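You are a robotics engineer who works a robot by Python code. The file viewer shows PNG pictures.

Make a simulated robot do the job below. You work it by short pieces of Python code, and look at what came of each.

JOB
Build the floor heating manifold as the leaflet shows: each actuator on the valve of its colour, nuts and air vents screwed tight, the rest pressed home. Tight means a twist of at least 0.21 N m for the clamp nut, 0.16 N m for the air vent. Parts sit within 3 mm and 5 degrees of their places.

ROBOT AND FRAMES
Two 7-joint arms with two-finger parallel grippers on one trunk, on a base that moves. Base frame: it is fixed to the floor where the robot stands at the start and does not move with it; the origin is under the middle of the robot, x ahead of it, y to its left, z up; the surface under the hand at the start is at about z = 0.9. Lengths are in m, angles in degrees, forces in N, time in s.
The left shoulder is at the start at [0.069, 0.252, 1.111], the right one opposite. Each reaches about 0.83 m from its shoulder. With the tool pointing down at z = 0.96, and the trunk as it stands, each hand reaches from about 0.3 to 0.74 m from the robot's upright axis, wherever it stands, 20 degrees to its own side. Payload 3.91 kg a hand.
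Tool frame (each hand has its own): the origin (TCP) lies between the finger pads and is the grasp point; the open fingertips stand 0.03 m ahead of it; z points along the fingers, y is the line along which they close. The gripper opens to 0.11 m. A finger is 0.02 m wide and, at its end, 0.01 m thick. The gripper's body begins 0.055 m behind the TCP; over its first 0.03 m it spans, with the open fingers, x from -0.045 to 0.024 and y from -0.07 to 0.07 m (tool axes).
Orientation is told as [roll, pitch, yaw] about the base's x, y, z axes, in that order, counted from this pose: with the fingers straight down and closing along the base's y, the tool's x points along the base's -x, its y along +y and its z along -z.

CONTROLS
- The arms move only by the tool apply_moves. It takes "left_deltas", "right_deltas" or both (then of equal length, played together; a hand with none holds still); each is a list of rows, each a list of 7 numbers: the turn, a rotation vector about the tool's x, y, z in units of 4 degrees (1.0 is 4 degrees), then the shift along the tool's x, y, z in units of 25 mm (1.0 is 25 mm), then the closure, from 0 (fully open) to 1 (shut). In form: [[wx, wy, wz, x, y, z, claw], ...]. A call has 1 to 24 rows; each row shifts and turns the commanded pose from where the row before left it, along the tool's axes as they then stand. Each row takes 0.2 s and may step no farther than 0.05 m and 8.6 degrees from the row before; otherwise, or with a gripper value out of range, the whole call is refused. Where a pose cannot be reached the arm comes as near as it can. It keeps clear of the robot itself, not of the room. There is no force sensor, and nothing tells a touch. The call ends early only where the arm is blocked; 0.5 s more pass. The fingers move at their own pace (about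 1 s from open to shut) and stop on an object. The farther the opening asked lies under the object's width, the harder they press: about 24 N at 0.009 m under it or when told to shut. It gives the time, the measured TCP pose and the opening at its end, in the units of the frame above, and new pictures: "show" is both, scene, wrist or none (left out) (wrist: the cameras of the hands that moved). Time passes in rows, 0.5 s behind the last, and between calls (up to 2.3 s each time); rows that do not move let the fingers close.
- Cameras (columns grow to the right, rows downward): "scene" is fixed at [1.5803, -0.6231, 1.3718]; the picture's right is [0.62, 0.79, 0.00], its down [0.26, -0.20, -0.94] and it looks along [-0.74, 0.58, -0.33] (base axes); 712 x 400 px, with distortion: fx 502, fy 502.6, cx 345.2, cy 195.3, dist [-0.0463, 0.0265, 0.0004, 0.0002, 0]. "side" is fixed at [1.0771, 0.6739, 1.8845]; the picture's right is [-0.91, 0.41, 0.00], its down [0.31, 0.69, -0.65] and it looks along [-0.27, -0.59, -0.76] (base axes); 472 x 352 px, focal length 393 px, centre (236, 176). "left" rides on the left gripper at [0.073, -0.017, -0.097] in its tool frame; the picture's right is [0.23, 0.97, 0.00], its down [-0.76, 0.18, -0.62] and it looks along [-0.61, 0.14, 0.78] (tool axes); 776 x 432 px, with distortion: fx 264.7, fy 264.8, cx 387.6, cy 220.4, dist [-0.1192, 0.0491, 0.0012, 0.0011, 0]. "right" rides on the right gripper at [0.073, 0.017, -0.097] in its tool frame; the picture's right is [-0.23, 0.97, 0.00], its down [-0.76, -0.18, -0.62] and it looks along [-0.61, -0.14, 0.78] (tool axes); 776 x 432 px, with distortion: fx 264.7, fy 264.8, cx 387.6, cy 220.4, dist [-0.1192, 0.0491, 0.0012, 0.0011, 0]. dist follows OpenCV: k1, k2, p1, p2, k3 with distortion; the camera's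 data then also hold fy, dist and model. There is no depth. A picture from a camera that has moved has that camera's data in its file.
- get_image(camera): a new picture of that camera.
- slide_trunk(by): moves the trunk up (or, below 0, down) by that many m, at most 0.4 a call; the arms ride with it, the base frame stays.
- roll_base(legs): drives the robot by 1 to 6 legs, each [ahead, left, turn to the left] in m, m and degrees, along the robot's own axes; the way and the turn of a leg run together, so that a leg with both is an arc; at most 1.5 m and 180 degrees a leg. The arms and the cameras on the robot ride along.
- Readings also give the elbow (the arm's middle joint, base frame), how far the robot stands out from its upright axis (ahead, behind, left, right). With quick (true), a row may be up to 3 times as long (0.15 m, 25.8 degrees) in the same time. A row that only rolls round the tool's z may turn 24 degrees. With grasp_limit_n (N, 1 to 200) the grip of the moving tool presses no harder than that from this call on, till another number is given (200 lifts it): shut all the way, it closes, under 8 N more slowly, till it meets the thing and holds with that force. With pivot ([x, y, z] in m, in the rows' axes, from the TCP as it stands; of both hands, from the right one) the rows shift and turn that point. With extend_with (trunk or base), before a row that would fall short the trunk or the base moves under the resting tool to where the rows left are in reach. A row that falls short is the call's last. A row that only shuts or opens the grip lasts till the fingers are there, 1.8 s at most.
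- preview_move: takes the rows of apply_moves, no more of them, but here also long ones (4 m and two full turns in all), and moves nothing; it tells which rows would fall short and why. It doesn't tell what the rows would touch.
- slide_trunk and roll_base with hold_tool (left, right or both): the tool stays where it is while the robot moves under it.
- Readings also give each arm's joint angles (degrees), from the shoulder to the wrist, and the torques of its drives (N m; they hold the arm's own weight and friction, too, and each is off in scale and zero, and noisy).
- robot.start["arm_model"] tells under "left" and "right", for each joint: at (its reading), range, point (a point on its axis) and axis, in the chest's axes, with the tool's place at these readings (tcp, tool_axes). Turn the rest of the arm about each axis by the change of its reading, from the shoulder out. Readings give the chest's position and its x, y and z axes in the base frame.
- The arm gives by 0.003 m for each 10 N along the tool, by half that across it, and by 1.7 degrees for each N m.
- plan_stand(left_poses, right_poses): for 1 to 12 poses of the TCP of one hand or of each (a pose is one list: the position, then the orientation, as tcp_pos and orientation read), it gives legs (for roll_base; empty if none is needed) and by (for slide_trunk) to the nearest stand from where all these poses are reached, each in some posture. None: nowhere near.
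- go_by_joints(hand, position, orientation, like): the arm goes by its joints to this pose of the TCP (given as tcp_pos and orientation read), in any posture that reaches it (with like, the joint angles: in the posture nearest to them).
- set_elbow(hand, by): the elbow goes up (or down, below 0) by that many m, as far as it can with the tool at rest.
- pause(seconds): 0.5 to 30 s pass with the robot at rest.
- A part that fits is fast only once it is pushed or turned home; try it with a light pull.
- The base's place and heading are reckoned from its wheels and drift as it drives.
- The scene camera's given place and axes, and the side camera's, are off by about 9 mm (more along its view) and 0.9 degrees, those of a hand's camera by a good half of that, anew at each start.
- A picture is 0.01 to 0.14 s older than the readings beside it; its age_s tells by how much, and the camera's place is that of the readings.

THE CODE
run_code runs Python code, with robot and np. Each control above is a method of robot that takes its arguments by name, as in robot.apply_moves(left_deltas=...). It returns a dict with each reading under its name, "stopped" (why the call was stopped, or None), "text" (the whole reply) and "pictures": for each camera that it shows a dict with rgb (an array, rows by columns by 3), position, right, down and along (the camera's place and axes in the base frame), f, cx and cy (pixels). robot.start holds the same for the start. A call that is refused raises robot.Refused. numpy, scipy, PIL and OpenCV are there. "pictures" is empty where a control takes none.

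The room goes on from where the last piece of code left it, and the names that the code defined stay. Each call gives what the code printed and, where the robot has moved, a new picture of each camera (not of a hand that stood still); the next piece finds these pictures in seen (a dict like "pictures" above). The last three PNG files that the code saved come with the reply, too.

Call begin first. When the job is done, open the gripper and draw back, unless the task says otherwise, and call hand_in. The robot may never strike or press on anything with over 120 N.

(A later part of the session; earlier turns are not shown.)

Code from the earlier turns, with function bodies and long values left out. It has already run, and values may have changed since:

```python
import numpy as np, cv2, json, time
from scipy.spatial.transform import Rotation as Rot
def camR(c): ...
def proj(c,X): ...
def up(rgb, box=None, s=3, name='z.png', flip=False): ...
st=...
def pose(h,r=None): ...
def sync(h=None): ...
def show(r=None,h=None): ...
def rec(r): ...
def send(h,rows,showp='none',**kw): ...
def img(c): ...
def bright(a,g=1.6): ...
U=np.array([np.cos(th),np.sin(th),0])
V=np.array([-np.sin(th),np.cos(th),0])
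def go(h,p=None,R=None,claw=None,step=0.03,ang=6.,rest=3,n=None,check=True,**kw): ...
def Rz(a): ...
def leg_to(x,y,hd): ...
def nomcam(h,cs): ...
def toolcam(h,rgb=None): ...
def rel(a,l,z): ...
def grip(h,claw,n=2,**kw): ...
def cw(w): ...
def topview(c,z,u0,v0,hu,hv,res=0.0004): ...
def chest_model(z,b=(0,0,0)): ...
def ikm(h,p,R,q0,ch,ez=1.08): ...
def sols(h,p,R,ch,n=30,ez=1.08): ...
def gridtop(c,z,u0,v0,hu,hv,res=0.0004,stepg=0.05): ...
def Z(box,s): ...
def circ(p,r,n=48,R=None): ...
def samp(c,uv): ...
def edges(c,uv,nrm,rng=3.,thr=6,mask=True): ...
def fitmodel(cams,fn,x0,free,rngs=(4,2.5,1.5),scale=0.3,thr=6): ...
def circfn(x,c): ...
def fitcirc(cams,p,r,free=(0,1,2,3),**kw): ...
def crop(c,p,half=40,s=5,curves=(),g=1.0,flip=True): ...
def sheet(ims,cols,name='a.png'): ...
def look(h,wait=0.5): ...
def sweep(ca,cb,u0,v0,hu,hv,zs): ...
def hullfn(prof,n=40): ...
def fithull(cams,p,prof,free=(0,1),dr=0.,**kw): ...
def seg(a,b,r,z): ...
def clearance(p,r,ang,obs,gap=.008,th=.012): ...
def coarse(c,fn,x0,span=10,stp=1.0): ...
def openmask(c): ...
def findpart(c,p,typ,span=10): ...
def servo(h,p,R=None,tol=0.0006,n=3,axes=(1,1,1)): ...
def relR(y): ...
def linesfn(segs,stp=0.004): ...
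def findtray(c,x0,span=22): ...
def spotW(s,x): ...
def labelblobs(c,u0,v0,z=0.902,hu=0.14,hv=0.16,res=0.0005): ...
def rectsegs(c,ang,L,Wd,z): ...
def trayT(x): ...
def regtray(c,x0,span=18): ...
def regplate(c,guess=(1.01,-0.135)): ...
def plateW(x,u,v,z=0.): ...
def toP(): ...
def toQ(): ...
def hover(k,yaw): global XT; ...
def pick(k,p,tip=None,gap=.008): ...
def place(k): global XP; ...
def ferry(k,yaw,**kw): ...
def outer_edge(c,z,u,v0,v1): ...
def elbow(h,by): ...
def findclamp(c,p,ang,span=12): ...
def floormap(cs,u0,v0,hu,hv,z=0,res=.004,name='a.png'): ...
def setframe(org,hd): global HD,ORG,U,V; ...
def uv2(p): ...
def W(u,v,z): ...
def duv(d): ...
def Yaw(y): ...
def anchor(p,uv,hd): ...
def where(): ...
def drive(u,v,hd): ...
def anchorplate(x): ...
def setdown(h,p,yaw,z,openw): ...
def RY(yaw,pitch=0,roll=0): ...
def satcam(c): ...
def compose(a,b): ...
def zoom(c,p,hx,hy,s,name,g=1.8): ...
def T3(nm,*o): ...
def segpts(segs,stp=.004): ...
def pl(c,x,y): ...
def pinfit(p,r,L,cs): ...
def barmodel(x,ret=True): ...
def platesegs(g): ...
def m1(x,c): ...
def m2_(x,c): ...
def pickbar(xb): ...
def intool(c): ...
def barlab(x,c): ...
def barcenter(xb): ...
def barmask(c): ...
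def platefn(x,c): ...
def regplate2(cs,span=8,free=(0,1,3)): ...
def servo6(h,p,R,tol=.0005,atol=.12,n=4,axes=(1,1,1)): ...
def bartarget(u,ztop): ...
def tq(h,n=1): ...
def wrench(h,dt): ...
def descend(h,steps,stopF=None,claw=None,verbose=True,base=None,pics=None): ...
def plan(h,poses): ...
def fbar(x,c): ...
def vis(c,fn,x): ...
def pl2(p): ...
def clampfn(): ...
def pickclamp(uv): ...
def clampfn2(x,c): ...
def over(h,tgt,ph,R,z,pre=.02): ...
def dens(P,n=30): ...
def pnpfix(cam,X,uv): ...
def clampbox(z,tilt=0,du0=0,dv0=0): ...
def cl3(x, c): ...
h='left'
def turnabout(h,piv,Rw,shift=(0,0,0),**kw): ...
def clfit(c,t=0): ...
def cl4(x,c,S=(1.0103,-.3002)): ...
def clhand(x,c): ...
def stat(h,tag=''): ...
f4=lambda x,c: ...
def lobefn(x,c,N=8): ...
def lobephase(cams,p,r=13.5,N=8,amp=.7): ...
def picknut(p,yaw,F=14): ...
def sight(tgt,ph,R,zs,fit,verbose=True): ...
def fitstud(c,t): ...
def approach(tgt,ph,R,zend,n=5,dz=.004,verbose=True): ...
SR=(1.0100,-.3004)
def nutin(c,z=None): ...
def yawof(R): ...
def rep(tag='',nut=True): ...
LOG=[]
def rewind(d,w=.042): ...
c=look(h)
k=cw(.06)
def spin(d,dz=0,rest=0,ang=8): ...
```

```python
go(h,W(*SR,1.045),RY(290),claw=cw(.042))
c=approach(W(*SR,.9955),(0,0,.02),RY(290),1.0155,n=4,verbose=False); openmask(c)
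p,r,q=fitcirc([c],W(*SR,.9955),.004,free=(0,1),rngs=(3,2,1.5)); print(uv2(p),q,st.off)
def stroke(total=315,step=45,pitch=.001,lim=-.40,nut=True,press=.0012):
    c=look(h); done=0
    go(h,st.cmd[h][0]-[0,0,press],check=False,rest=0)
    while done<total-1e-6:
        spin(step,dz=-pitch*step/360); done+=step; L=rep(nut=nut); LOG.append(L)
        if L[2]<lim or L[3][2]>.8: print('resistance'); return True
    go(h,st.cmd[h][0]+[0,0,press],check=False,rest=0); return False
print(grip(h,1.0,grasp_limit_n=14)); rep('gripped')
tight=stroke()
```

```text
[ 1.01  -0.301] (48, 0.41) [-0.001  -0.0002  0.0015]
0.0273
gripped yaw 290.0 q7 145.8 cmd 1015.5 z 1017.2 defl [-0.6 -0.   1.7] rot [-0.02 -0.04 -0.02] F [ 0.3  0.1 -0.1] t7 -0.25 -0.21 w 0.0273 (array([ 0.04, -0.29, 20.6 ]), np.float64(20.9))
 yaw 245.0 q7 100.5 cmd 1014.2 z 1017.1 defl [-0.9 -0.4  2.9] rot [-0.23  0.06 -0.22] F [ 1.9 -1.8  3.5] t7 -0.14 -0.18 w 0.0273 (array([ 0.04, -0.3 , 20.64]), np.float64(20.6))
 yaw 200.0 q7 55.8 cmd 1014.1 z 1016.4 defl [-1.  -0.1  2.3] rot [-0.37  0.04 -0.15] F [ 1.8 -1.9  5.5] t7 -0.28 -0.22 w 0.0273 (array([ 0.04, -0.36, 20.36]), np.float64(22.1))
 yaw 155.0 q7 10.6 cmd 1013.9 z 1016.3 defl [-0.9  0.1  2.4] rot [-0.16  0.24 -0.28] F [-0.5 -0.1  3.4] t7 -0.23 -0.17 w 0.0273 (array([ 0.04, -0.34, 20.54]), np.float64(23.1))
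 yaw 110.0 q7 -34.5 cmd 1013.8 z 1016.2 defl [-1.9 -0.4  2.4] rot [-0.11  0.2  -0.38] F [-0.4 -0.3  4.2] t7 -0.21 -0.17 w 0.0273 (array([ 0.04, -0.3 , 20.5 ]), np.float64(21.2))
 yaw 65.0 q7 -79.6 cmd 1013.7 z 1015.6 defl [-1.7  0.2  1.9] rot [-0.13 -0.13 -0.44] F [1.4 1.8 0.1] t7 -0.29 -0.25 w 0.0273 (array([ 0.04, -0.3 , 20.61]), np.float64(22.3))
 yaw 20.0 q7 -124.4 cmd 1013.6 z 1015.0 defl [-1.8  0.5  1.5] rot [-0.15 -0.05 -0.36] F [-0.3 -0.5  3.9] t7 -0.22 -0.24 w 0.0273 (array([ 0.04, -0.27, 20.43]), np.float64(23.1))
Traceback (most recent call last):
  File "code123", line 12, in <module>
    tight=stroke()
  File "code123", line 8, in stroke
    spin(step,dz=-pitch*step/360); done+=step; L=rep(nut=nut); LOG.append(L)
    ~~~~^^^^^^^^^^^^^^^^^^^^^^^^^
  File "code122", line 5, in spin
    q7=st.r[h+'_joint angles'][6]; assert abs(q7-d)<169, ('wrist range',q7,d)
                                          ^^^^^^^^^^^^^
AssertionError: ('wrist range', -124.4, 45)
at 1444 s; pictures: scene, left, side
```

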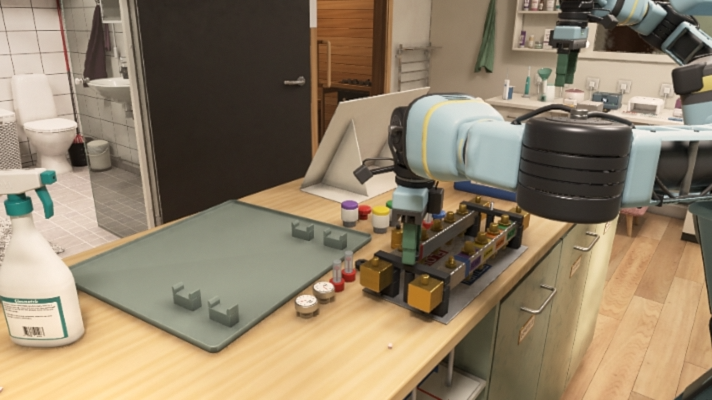

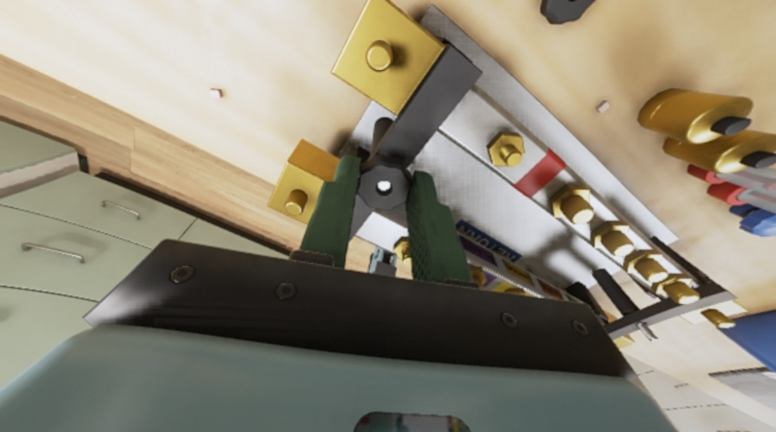

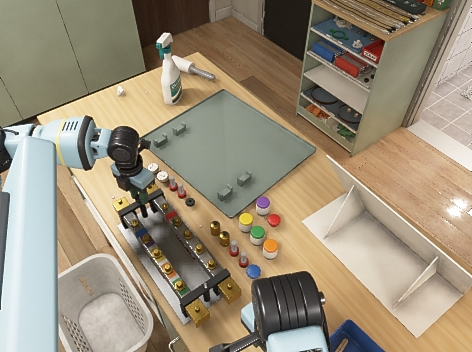

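```python
go(h,st.cmd[h][0]+[0,0,.0012],check=False,rest=0)
def regrip(back=270,F=14,w=.040):
    grip(h,cw(w)); spin(-back,ang=22.5,rest=2); wd=grip(h,1.0,grasp_limit_n=F); return wd
for k in range(2):
    regrip(); rep('gripped'); tight=stroke(270,45,pitch=.00125)
    if tight: break
```

```text
gripped yaw 290.0 q7 145.9 cmd 1014.8 z 1017.1 defl [-1.1  0.1  2.3] rot [-0.29  0.17  0.01] F [-0.1  0.1  1.2] t7 -0.22 -0.25 w 0.0272 (array([ 0.04, -0.49, 22.69]), np.float64(23.1))
 yaw 245.0 q7 100.7 cmd 1013.4 z 1016.3 defl [-1.   0.1  2.9] rot [-0.18  0.25 -0.12] F [ 1.  -2.5  5.3] t7 -0.21 -0.16 w 0.0272 (array([ 0.04, -0.33, 22.63]), np.float64(22.6))
 yaw 200.0 q7 55.8 cmd 1013.2 z 1016.1 defl [-0.8  0.4  2.8] rot [-0.16  0.36 -0.17] F [-2.1 -2.5  5.8] t7 -0.30 -0.21 w 0.0272 (array([ 0.04, -0.47, 22.5 ]), np.float64(23.8))
 yaw 155.0 q7 10.6 cmd 1013.1 z 1015.9 defl [-2.1  0.6  2.8] rot [-0.02  0.29 -0.38] F [-2.1 -2.8  5.7] t7 -0.23 -0.26 w 0.0272 (array([ 0.04, -0.23, 22.38]), np.float64(44.7))
 yaw 110.0 q7 -34.5 cmd 1012.9 z 1016.2 defl [-2.3  1.1  3.3] rot [ 0.08  0.17 -0.37] F [-2.2  1.6  3.1] t7 -0.26 -0.18 w 0.0272 (array([ 0.04, -0.28, 22.35]), np.float64(22.4))
 yaw 65.0 q7 -79.4 cmd 1012.8 z 1016.0 defl [-1.5  0.7  3.3] rot [ 0.02 -0.15 -0.22] F [1.4 1.4 3. ] t7 -0.21 -0.19 w 0.0272 (array([ 0.04, -0.19, 22.54]), np.float64(23.9))
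 yaw 20.0 q7 -124.5 cmd 1012.6 z 1016.2 defl [-1.   0.4  3.5] rot [-0.07 -0.04 -0.42] F [-0.8 -0.3  3.3] t7 -0.22 -0.27 w 0.0272 (array([ 0.04, -0.28, 22.45]), np.float64(22.6))
gripped yaw 290.0 q7 145.7 cmd 1013.8 z 1015.1 defl [-1.1  1.2  1.3] rot [-0.14 -0.03 -0.1 ] F [-0.1 -0.   0.9] t7 -0.21 -0.17 w 0.0271 (array([ 0.04, -0.48, 20.26]), np.float64(22.1))
 yaw 245.0 q7 100.9 cmd 1012.5 z 1015.9 defl [-0.8  0.9  3.4] rot [-0.06  0.09 -0.14] F [-0.1  0.3  0.8] t7 -0.17 -0.11 w 0.0271 (array([ 0.04, -0.53, 20.43]), np.float64(21.0))
 yaw 200.0 q7 55.6 cmd 1012.3 z 1015.5 defl [-0.6  1.   3.2] rot [-0.17 -0.01 -0.33] F [0.2 0.1 3.1] t7 -0.20 -0.25 w 0.0271 (array([ 0.04, -0.69, 20.17]), np.float64(22.4))
 yaw 155.0 q7 10.8 cmd 1012.1 z 1015.4 defl [-0.6  0.7  3.2] rot [-0.22  0.14 -0.15] F [ 0.6 -0.5  3.9] t7 -0.20 -0.21 w 0.0271 (array([ 0.04, -0.39, 20.34]), np.float64(42.9))
 yaw 110.0 q7 -34.1 cmd 1012.0 z 1015.5 defl [-0.6 -0.3  3.5] rot [-0.25  0.24 -0.14] F [-3.1 -1.  -0.4] t7 -0.22 -0.17 w 0.0271 (array([ 0.04, -0.37, 20.32]), np.float64(22.3))
 yaw 65.0 q7 -79.1 cmd 1011.8 z 1014.6 defl [-0.5  0.1  2.7] rot [-0.17  0.31 -0.08] F [-0.7  0.4  0.2] t7 -0.23 -0.10 w 0.0271 (array([ 0.04, -0.81, 20.46]), np.float64(43.4))
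 yaw 20.0 q7 -124.3 cmd 1011.7 z 1015.2 defl [-1.8 -0.1  3.5] rot [-0.12  0.32 -0.32] F [-2.4 -1.4  0.1] t7 -0.23 -0.18 w 0.0271 (array([ 0.04, -0.91, 20.59]), np.float64(20.8))
at 1483 s; pictures: scene, side
```

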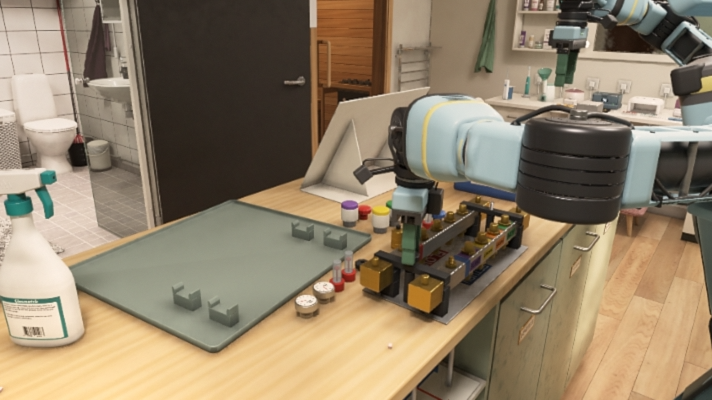

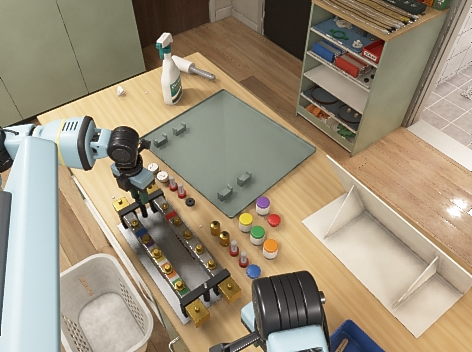

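```python
sel=[L[0] for L in LOG if abs(yawof(L[0]['cmd'][1])-20)<1]; print(len(sel))
sel2=[L[0] for L in LOG if abs(yawof(L[0]['cmd'][1])-200)<1]
sc=img('scene')
sheet([crop(c,(385,180),(36,36),5.5,[],g=1.2) for c in sel]+[crop(c,(385,180),(36,36),5.5,[],g=1.6) for c in sel2],4,'a.png')
up(bright(sc['rgb'],1.5),(385,235,440,290),14,'b.png')
```

```text
4
at 1483 s; pictures: a.png, b.png
```

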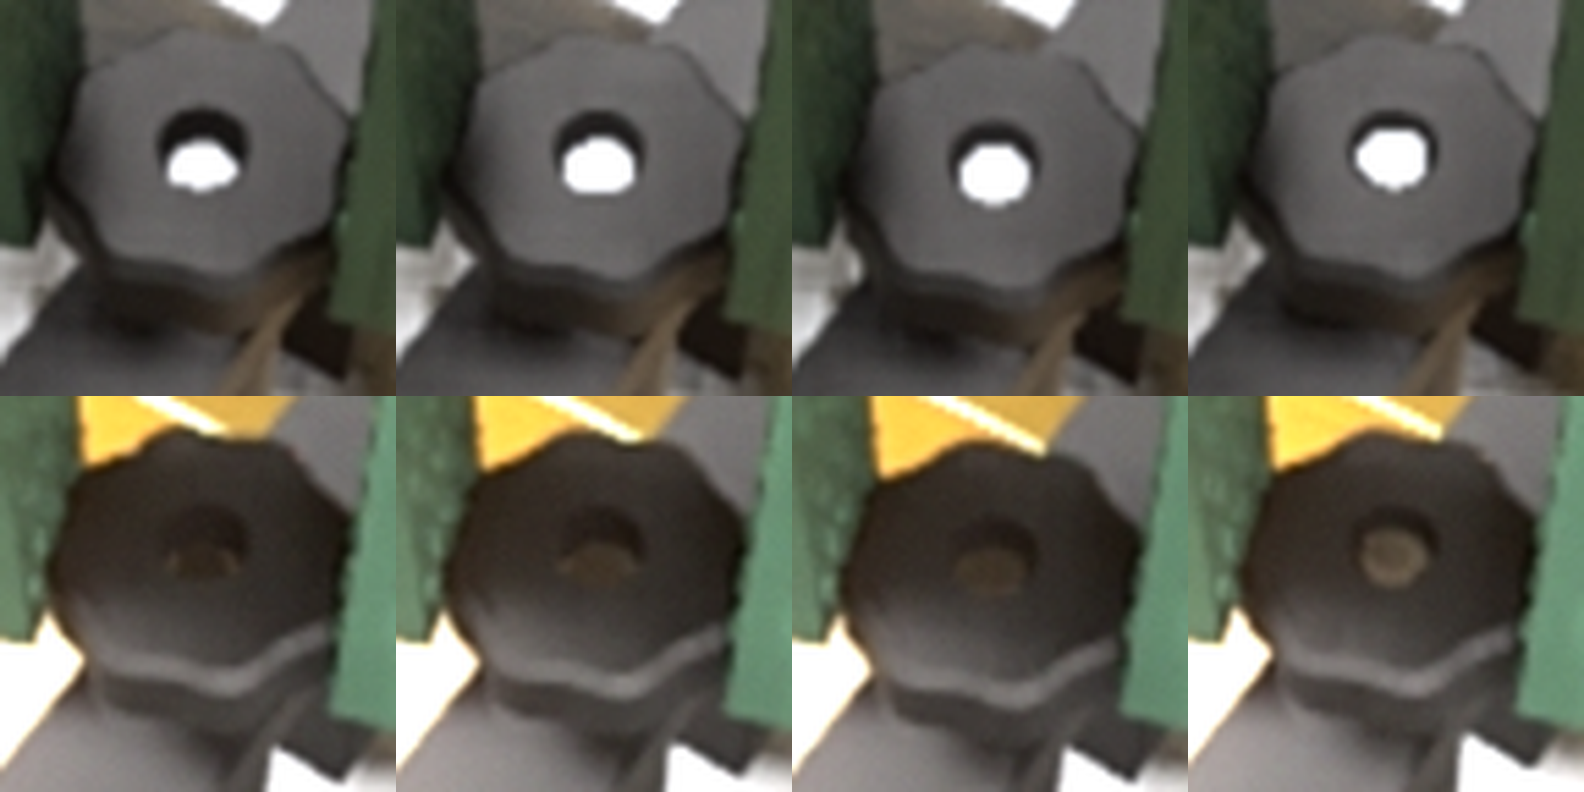

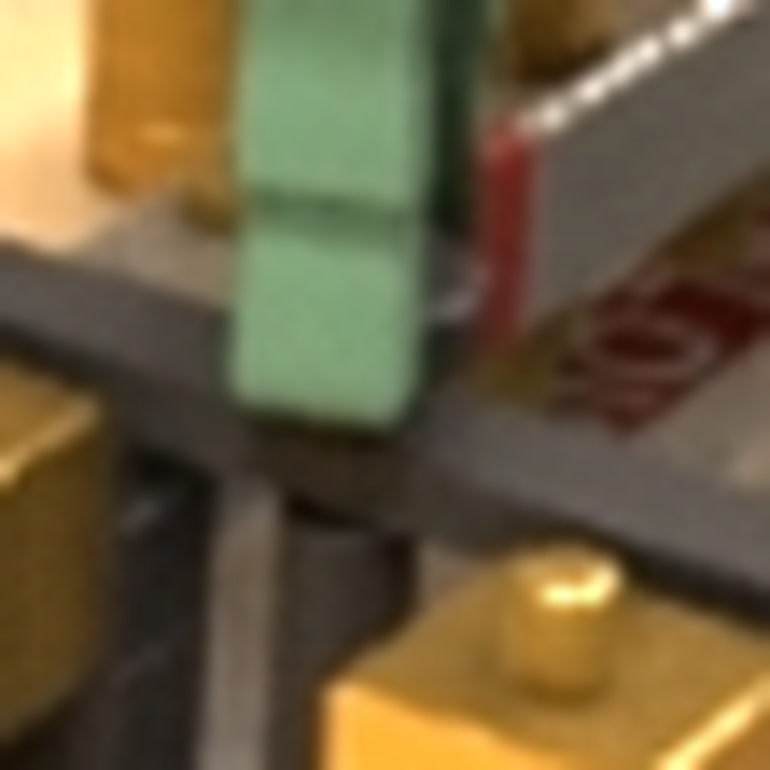

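```python
grip(h,cw(.04)); spin(-270,ang=22.5,rest=1); go(h,st.cmd[h][0]-[0,0,.002]+U*.0003-V*.0003,check=False); grip(h,1.0,grasp_limit_n=14); rep('gripped')
tight=stroke(270,22.5,pitch=.00125,press=.0005,lim=-.36)
```

```text
gripped yaw 290.0 q7 145.9 cmd 1010.9 z 1014.9 defl [-1.2  1.4  4. ] rot [-0.19  0.13 -0.28] F [-1.1 -0.2  0.8] t7 -0.19 -0.19 w 0.0274 (array([ 0.04, -0.05, 20.61]), np.float64(22.6))
 yaw 267.5 q7 123.0 cmd 1010.3 z 1014.5 defl [-1.2  1.3  4.2] rot [-0.22  0.04 -0.34] F [2.  1.6 2.5] t7 -0.19 -0.20 w 0.0274 (array([ 0.04, -0.87, 20.23]), np.float64(23.2))
 yaw 245.0 q7 100.8 cmd 1010.2 z 1014.3 defl [-1.1  1.5  4.1] rot [-0.21  0.12 -0.11] F [1.2 2.1 2.7] t7 -0.17 -0.26 w 0.0274 (array([ 0.04,  0.46, 21.29]), np.float64(23.2))
 yaw 222.5 q7 78.5 cmd 1010.1 z 1015.0 defl [-1.1  1.2  4.8] rot [-0.23  0.12 -0.04] F [-0.  -0.4  3.6] t7 -0.29 -0.18 w 0.0274 (array([ 0.04, -0.53, 19.85]), np.float64(21.7))
 yaw 200.0 q7 55.8 cmd 1010.1 z 1014.4 defl [-1.2  0.8  4.4] rot [-0.24  0.16 -0.28] F [1.2 1.3 2.8] t7 -0.23 -0.20 w 0.0274 (array([ 0.04,  0.5 , 21.  ]), np.float64(41.1))
 yaw 177.5 q7 33.3 cmd 1010.0 z 1014.0 defl [-0.3  0.5  4. ] rot [-0.23  0.17 -0.33] F [1.3 2.  1.2] t7 -0.25 -0.22 w 0.0274 (array([ 0.04,  0.29, 20.3 ]), np.float64(20.6))
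 yaw 155.0 q7 10.9 cmd 1009.9 z 1014.1 defl [-0.8  0.1  4.2] rot [-0.2   0.16 -0.08] F [-0.3 -0.1 -0.7] t7 -0.20 -0.12 w 0.0274 (array([ 0.04,  0.14, 20.26]), np.float64(21.4))
 yaw 132.5 q7 -11.5 cmd 1009.8 z 1013.8 defl [-1.3  0.   4. ] rot [-0.29  0.09  0.03] F [ 1.7 -1.3 -0. ] t7 -0.20 -0.17 w 0.0274 (array([ 0.04, -0.34, 19.63]), np.float64(16.2))
 yaw 110.0 q7 -34.5 cmd 1009.8 z 1013.7 defl [-1.2  0.2  3.9] rot [-0.15  0.11 -0.33] F [-0.  -0.3  1.8] t7 -0.22 -0.23 w 0.0274 (array([ 0.04, -0.34, 19.64]), np.float64(21.9))
 yaw 87.5 q7 -56.7 cmd 1009.7 z 1013.7 defl [-1.5 -0.1  4. ] rot [-0.15  0.04 -0.05] F [-0.3  0.1  0.1] t7 -0.21 -0.10 w 0.0274 (array([ 0.04,  0.11, 22.77]), np.float64(18.3))
 yaw 65.0 q7 -79.4 cmd 1009.6 z 1014.0 defl [-1.1 -0.3  4.4] rot [-0.17  0.2  -0.36] F [-4.2  1.1  0.7] t7 -0.16 -0.09 w 0.0274 (array([ 0.04, -0.22, 22.86]), np.float64(21.9))
 yaw 42.5 q7 -101.7 cmd 1009.5 z 1013.1 defl [-2.1  0.6  3.5] rot [-0.18  0.17 -0.14] F [-2.2 -1.4  1.1] t7 -0.21 -0.25 w 0.0274 (array([ 0.04,  0.41, 21.06]), np.float64(28.5))
 yaw 20.0 q7 -124.4 cmd 1009.4 z 1013.5 defl [-1.7  0.4  4. ] rot [-0.14  0.18 -0.3 ] F [-2.3  1.9  0.4] t7 -0.25 -0.21 w 0.0274 (array([ 0.04,  0.42, 21.12]), np.float64(31.0))
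at 1508 s; pictures: scene, side
```

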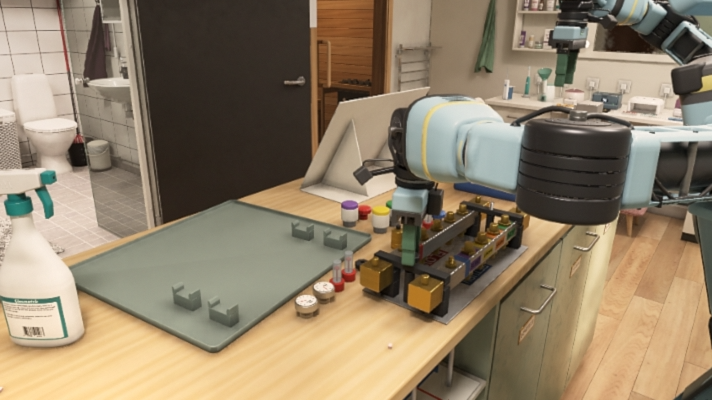

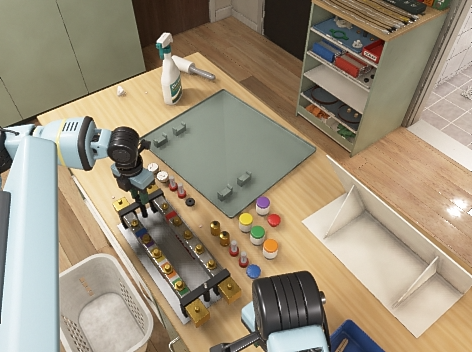

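```python
grip(h,cw(.04)); spin(-270,ang=22.5,rest=1); go(h,st.cmd[h][0]-[0,0,.003]+U*.0004,check=False); grip(h,1.0,grasp_limit_n=14); c0=rep('gripped')[0]
tight=stroke(270,22.5,pitch=.00125,press=.0005,lim=-.36,nut=False)
sel=[L[0] for L in LOG if abs(yawof(L[0]['cmd'][1])-20)<1]
sheet([crop(c,(385,185),(36,36),5.5,[],g=1.2) for c in sel[-3:]+[LOG[-1][0]]],4,'a.png')
```

```text
gripped yaw 290.0 q7 145.8 cmd 1006.9 z 1011.0 defl [-1.2 -0.2  4.1] rot [-0.12  0.27 -0.15] F [-3.8  0.3 -0.4] t7 -0.15 -0.17 w 0.0274 (array([ 0.04,  0.55, 21.74]), np.float64(8.3))
 yaw 267.5 q7 123.6 cmd 1006.4 z 1011.4 defl [-2.  0.  5.] rot [-0.21  0.35  0.08] F [-3.2 -3.   3. ] t7 -0.25 -0.20 w 0.0274 
 yaw 245.0 q7 100.7 cmd 1006.3 z 1011.0 defl [-1.4 -1.   4.7] rot [ 0.03  0.32 -0.14] F [-2.7 -2.4  1.2] t7 -0.36 -0.27 w 0.0272 
 yaw 222.5 q7 78.5 cmd 1006.2 z 1011.2 defl [-1.8 -0.2  5. ] rot [0.05 0.36 0.18] F [-3.7 -0.5  2.2] t7 -0.44 -0.37 w 0.0272 
resistance
at 1519 s; pictures: scene, left, side, a.png
```

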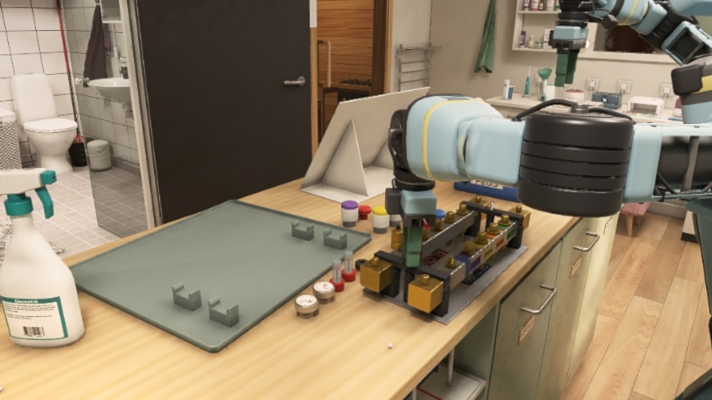

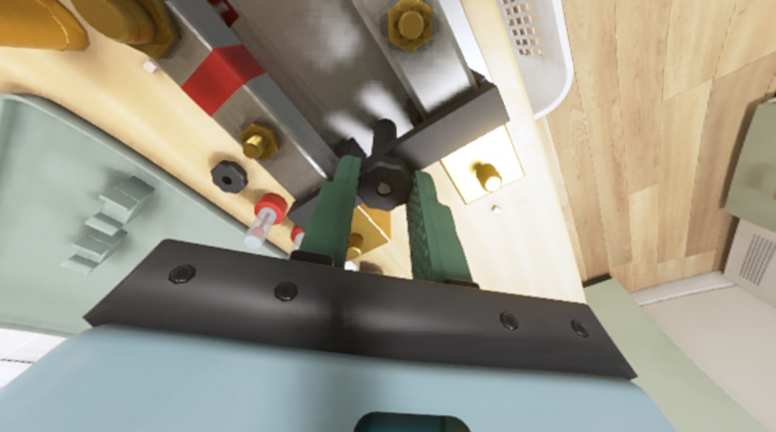

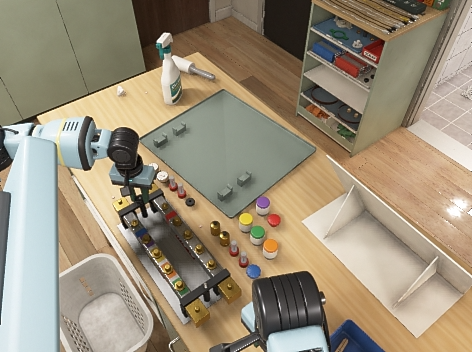

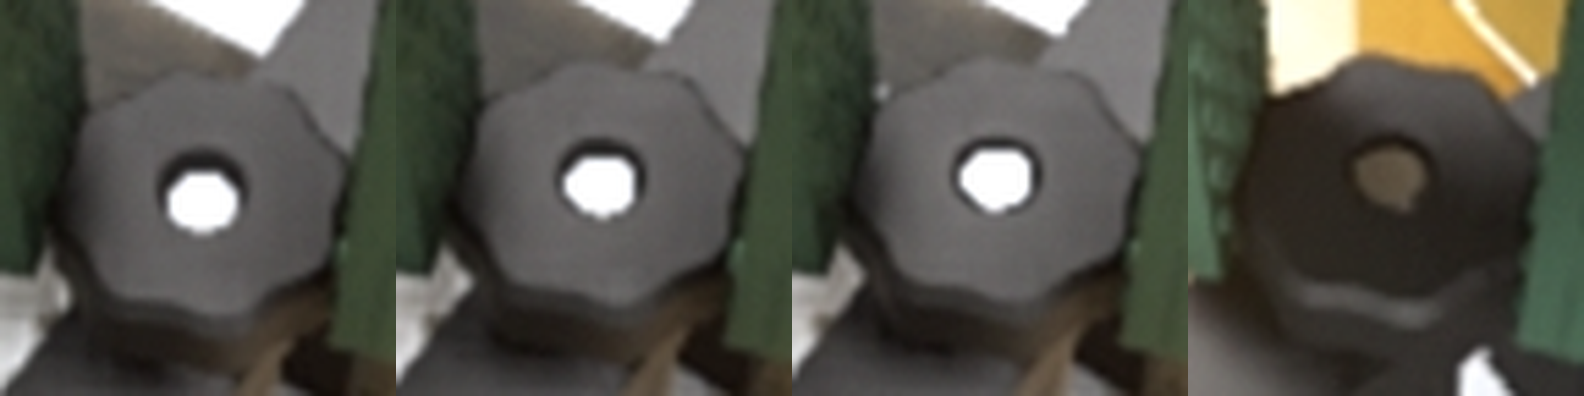

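```python
def t7avg(n=6):
    T=[st.r[h+'_joint torques'][6]]
    for i in range(n-1): rec(robot.pause(seconds=.5)); T.append(st.r[h+'_joint torques'][6])
    return float(np.mean(T)),np.round(T,2)
base7=np.mean([L[2] for L in LOG[:-3]]); print('free',base7,np.std([L[2] for L in LOG[:-3]]))
print(t7avg()); cs=[look(h)]
for i in range(5):
    spin(8,rest=1); m,T=t7avg(); c=look(h); cs.append(c); print(round(yawof(c['tcp'][1]),1),round(m-base7,3),T,c['w'])
    if base7-m>.32: break
sheet([crop(c,(385,185),(36,36),5.5,[],g=2) for c in [cs[0]]+cs[-3:]],4,'a.png')
```

```text
free -0.21012500000000003 0.033400739138528056
(-0.27166666666666667, array([-0.37, -0.29, -0.26, -0.21, -0.25, -0.25]))
214.3 -0.13 [-0.47 -0.3  -0.32 -0.38 -0.29 -0.28] 0.0272
206.5 -0.103 [-0.46 -0.33 -0.27 -0.32 -0.25 -0.25] 0.0271
198.2 -0.127 [-0.48 -0.27 -0.29 -0.36 -0.39 -0.23] 0.0275
190.5 -0.117 [-0.51 -0.38 -0.31 -0.29 -0.17 -0.3 ] 0.0275
182.4 -0.08 [-0.48 -0.37 -0.23 -0.31 -0.17 -0.18] 0.0275
at 1541 s; pictures: scene, left, side, a.png
```

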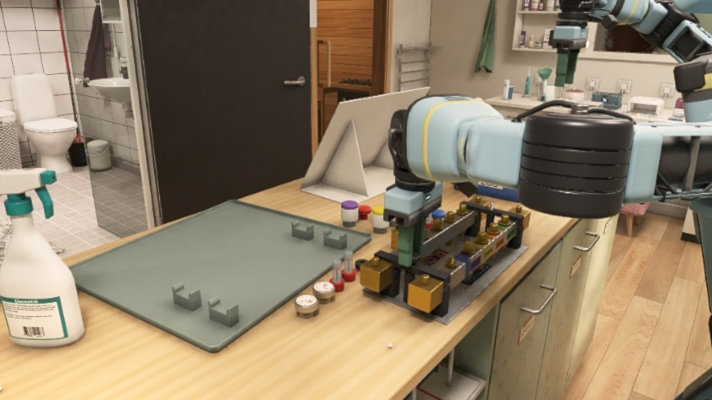

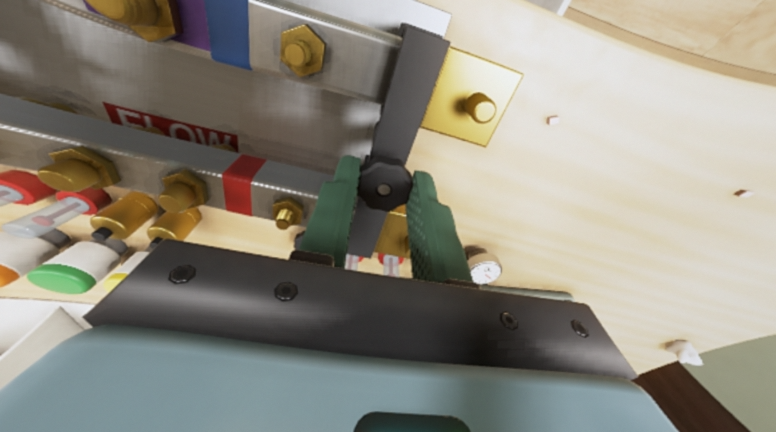

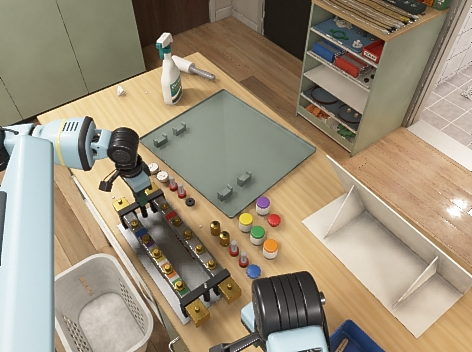

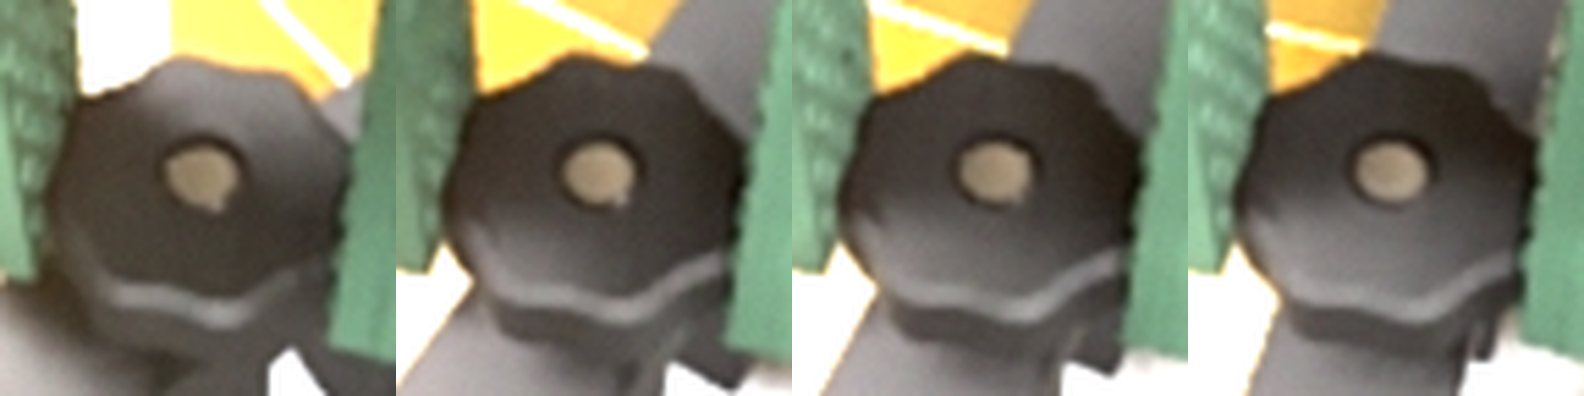

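```python
def rigpts(z=.985):
    P=[W(u,-.135+dv/1000,.985) for u in(1.0582,.9618) for dv in(122.3,66.3,10.3,-45.7)]
    return P
def overlayrig(c):
    cv=[circ(p,.007) for p in rigpts()]+[circ(W(u,-.135+dv,.985),.005) for u in(1.0582,.9618) for dv in(.199,-.196)]+[circ(W(u,-.2475,.983),.004) for u in(1.0582,.9618)]
    X=np.vstack(cv); Xc=(X-c['position'])@camR(c); return X[(Xc[:,2]>.03)&(np.hypot(Xc[:,0],Xc[:,1])<1.7*Xc[:,2])]
ims=[crop(k,(330,130),(300,125),2.6,[overlayrig(k)],g=1.1) for k in (c0,cs[0],cs[-1])]
sheet(ims,1,'a.png')
```

```text
at 1541 s; pictures: a.png
```

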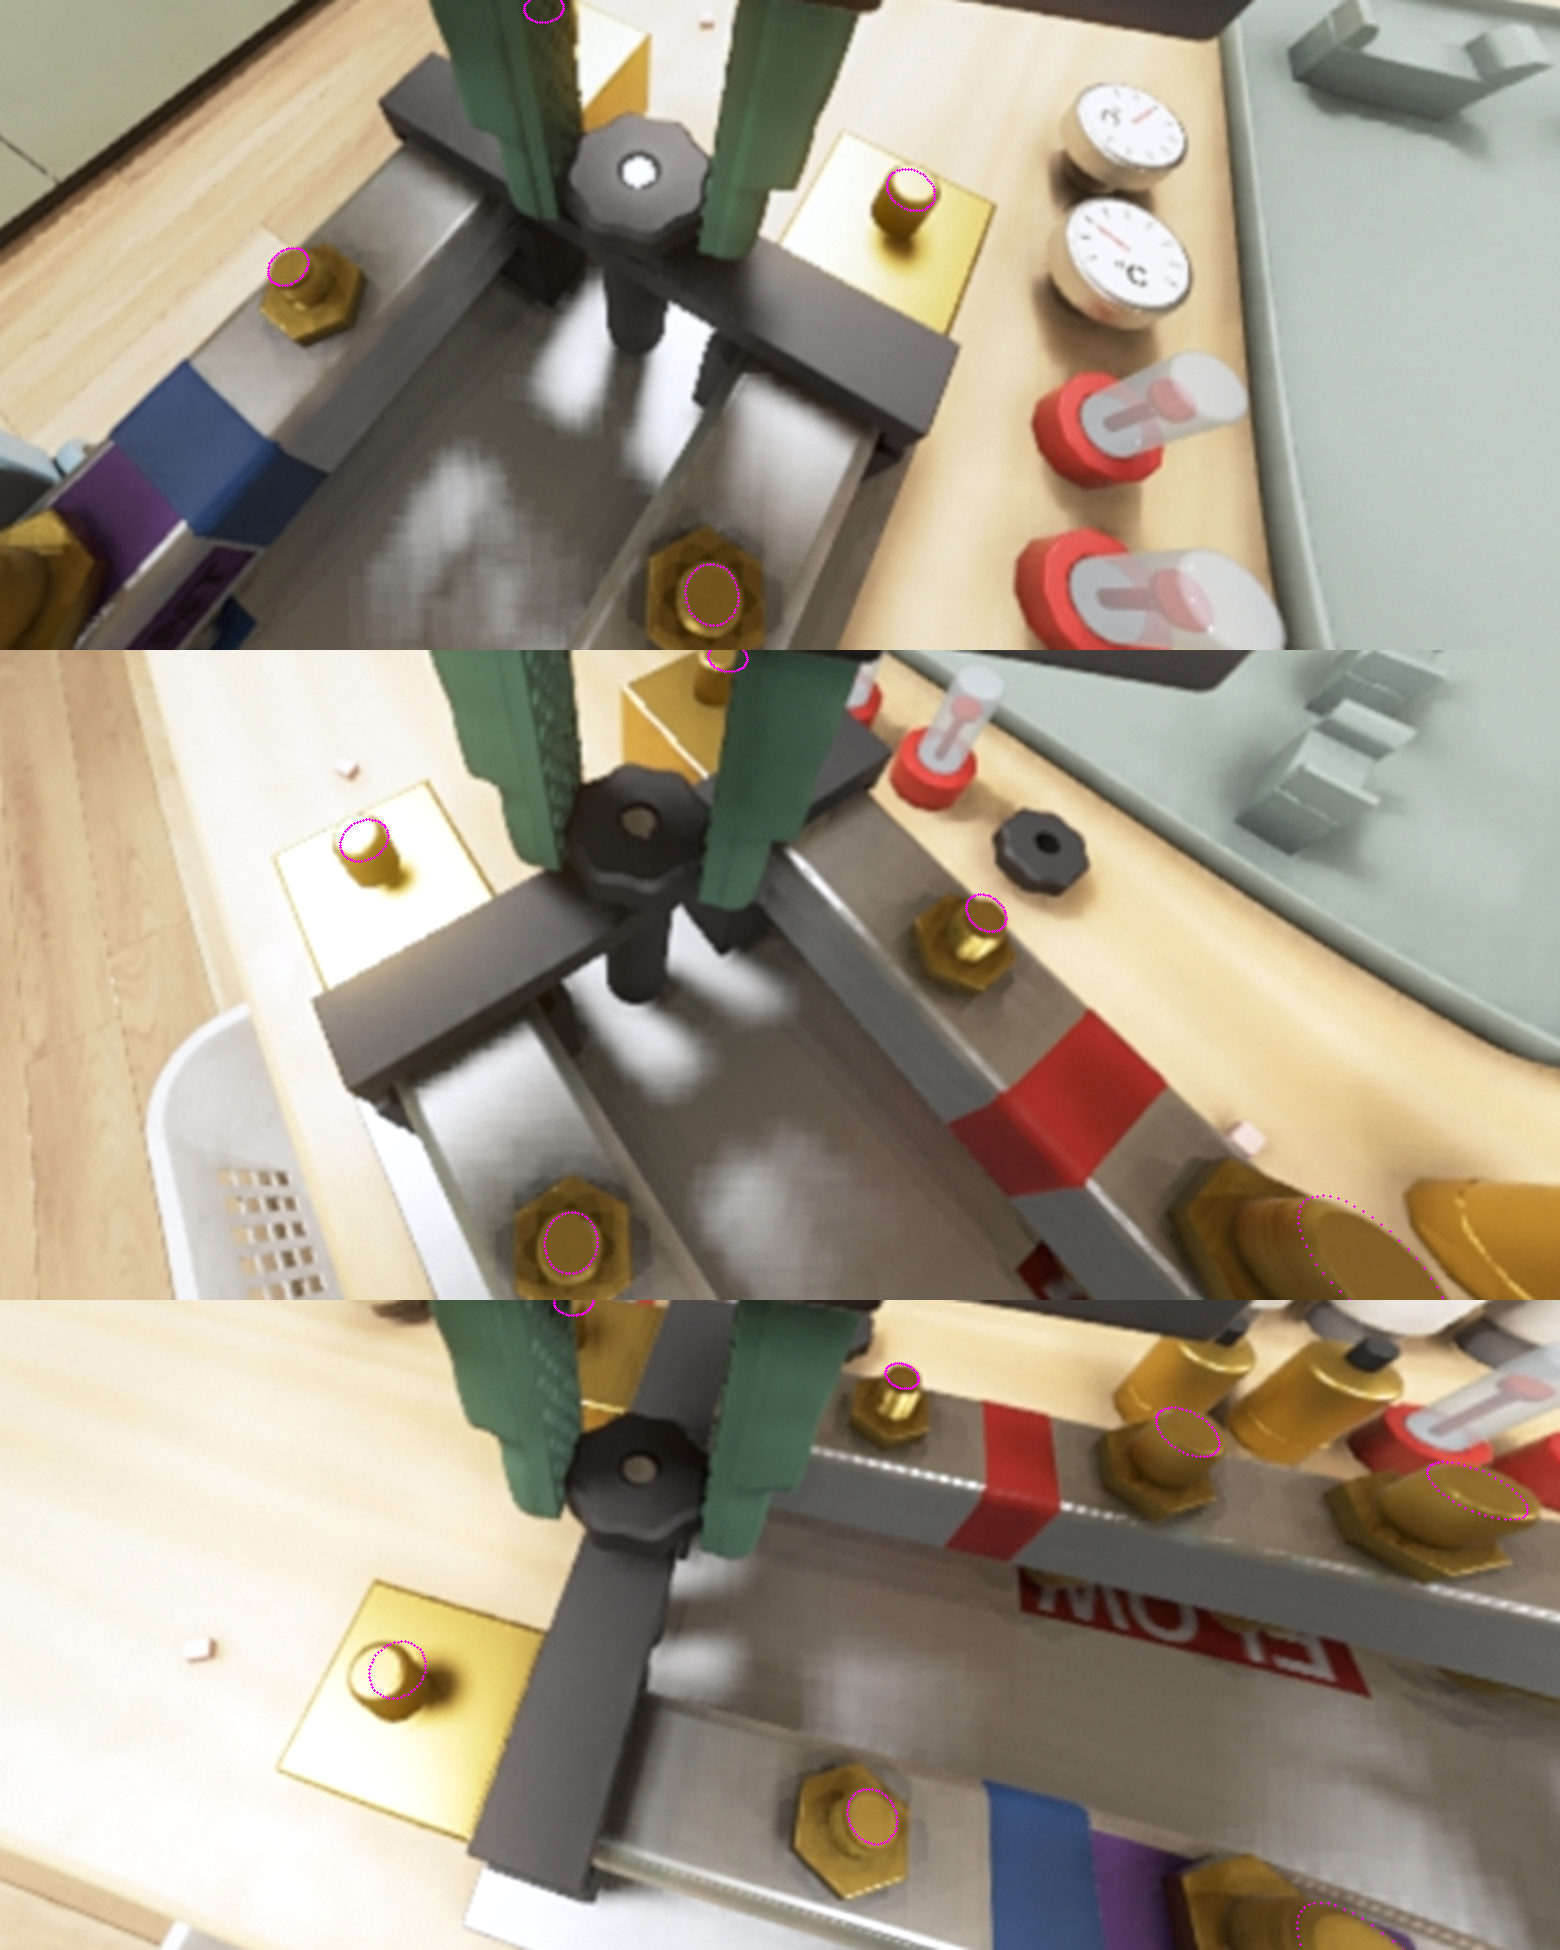

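```python
cs2=[]
for i in range(4):
    spin(8,rest=0); t1=st.r[h+'_joint torques'][6]; rv=duv(np.degrees(Rot.from_matrix(pose(h)[1]@st.cmd[h][1].T).as_rotvec())); c=look(h); cs2.append(c); print(round(yawof(c['tcp'][1]),1),round(t1-base7,3),round(tq(h)[6]-base7,3),rv,c['w'])
    if base7-t1>.42: break
sheet([crop(c,(385,185),(36,36),5.5,[],g=2) for c in cs2],4,'a.png')
```

```text
174.6 -0.36 -0.22 [-0.086   0.2634  0.5819] 0.0276
166.4 -0.14 -0.1 [-0.1704  0.2711 -0.0181] 0.0279
158.5 -0.3 -0.16 [-0.2306  0.0805  0.1815] 0.0288
150.5 -0.12 -0.04 [0.1381 0.5601 0.2824] 0.0287
at 1545 s; pictures: scene, left, side, a.png
```

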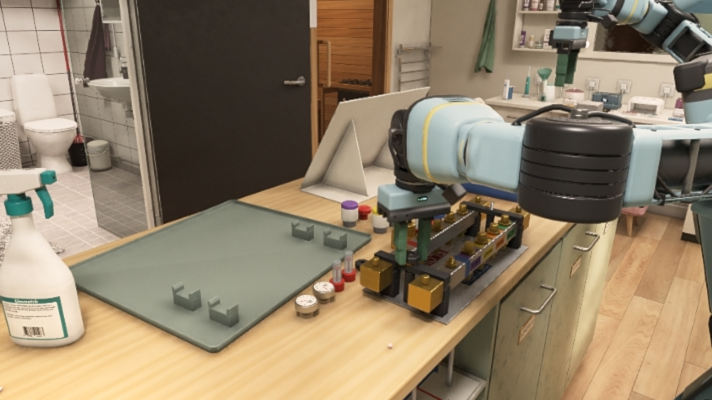

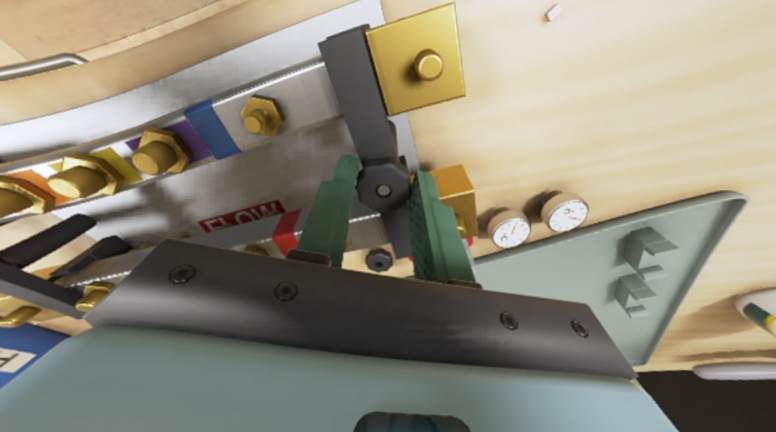

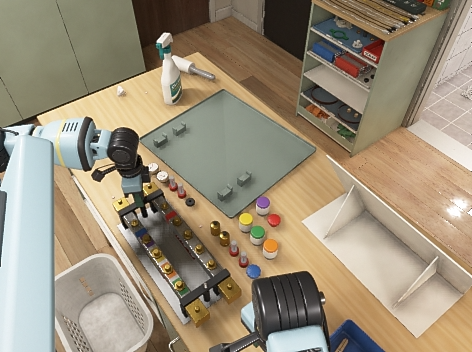

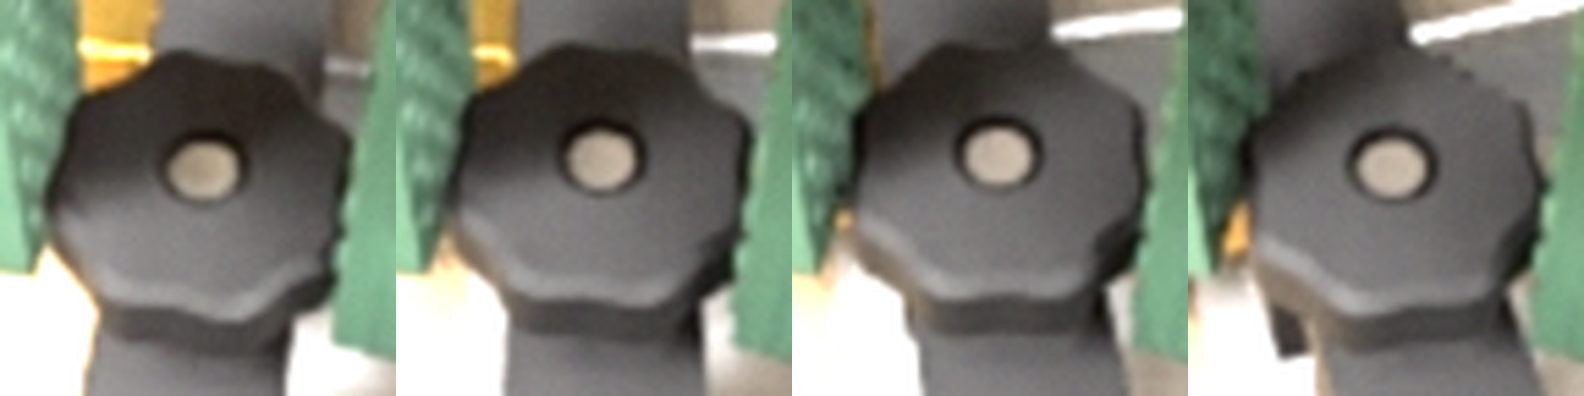

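```python
grip(h,cw(.045)); go(h,st.cmd[h][0]+[0,0,.04],check=False,step=.01); sync(h)
def survey(poses,claw=.1):
    out=[]
    for u,v,z,y in poses:
        go(h,W(u,v,z),RY(y),claw=cw(claw),rest=1,ang=8); out.append(openmask(look(h)))
    return out
sv=survey([(.985,-.29,1.04,180),(.93,-.28,1.05,180),(.95,-.15,1.05,180),(.95,0,1.05,180),(1.0,.0,1.05,100),(1.0,-.17,1.05,90),(1.01,-.25,1.05,170),(1.01,-.25,1.05,260),(1.01,-.1,1.05,270)])
PINS={}
for rn,u in(('R',1.0582),('F',.9618)):
    for nm,dv,z,r in(('e+',199,.985,.0042),('1',122.3,.985,.006),('2',66.3,.985,.006),('3',10.3,.985,.006),('4',-45.7,.985,.006),('v',-112.5,.983,.0035),('e-',-196,.985,.0042)):
        PINS[rn+nm]=(W(u,-.135+dv/1000,z),r)
def seen_by(cams,p,maxd=.17):
    o=[]
    for c in cams:
        uv=proj(c,p); d=p-c['position']
        if d@c['along']>.05 and 25<uv[0]<750 and 12<uv[1]<300 and c['mask'][int(uv[1])-8:int(uv[1])+8,int(uv[0])-8:int(uv[0])+8].min()>0 and np.hypot(d[0],d[1])<maxd: o.append(c)
    return o
ims=[]
for k,(p,r) in PINS.items():
    cs_=seen_by(sv,p,.12)
    if not cs_: print(k,'none'); continue
    p2,r2,q=fitcirc(cs_,p,r,free=(0,1,2,3) if len(cs_)>1 else (0,1),rngs=(3,2,1.5)); print(k,len(cs_),np.round(duv(p2-p)*1000,1),round(r2*1000,2),q)
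    ims+=[crop(c,p2,24,4,[circ(p2,r2)]) for c in (cs_*3)[:3]]
sheet(ims,9,'a.png')
```

```text
Re+ none
R1 2 [ 1.8  0.5 -4.3] 6.78 (90, 0.42)
R2 1 [-0.7  1.3  0. ] 6.0 (36, 0.39)
R3 none
R4 3 [ 0.7  0.7 -0.5] 6.71 (133, 0.3)
Rv 2 [ 0.4 -0.8 -1.6] 4.37 (79, 0.32)
Re- 2 [ 0.5 -4.3 -3.1] 4.93 (70, 0.37)
Fe+ 1 [0.6 0.5 0. ] 4.2 (44, 0.83)
F1 2 [ 0.1  0.4 -2.4] 7.01 (93, 0.35)
F2 4 [0.4 0.6 0.6] 6.78 (182, 0.64)
F3 2 [-0.3  0.5 -0.2] 6.81 (92, 0.37)
F4 4 [-0.4  0.8 -1. ] 7.21 (174, 0.54)
Fv 4 [ 0.7  0.6 -1.1] 4.43 (179, 0.36)
Fe- 2 [-0.1 -4.2 -4.1] 4.56 (91, 0.22)
at 1569 s; pictures: scene, left, side, a.png
```

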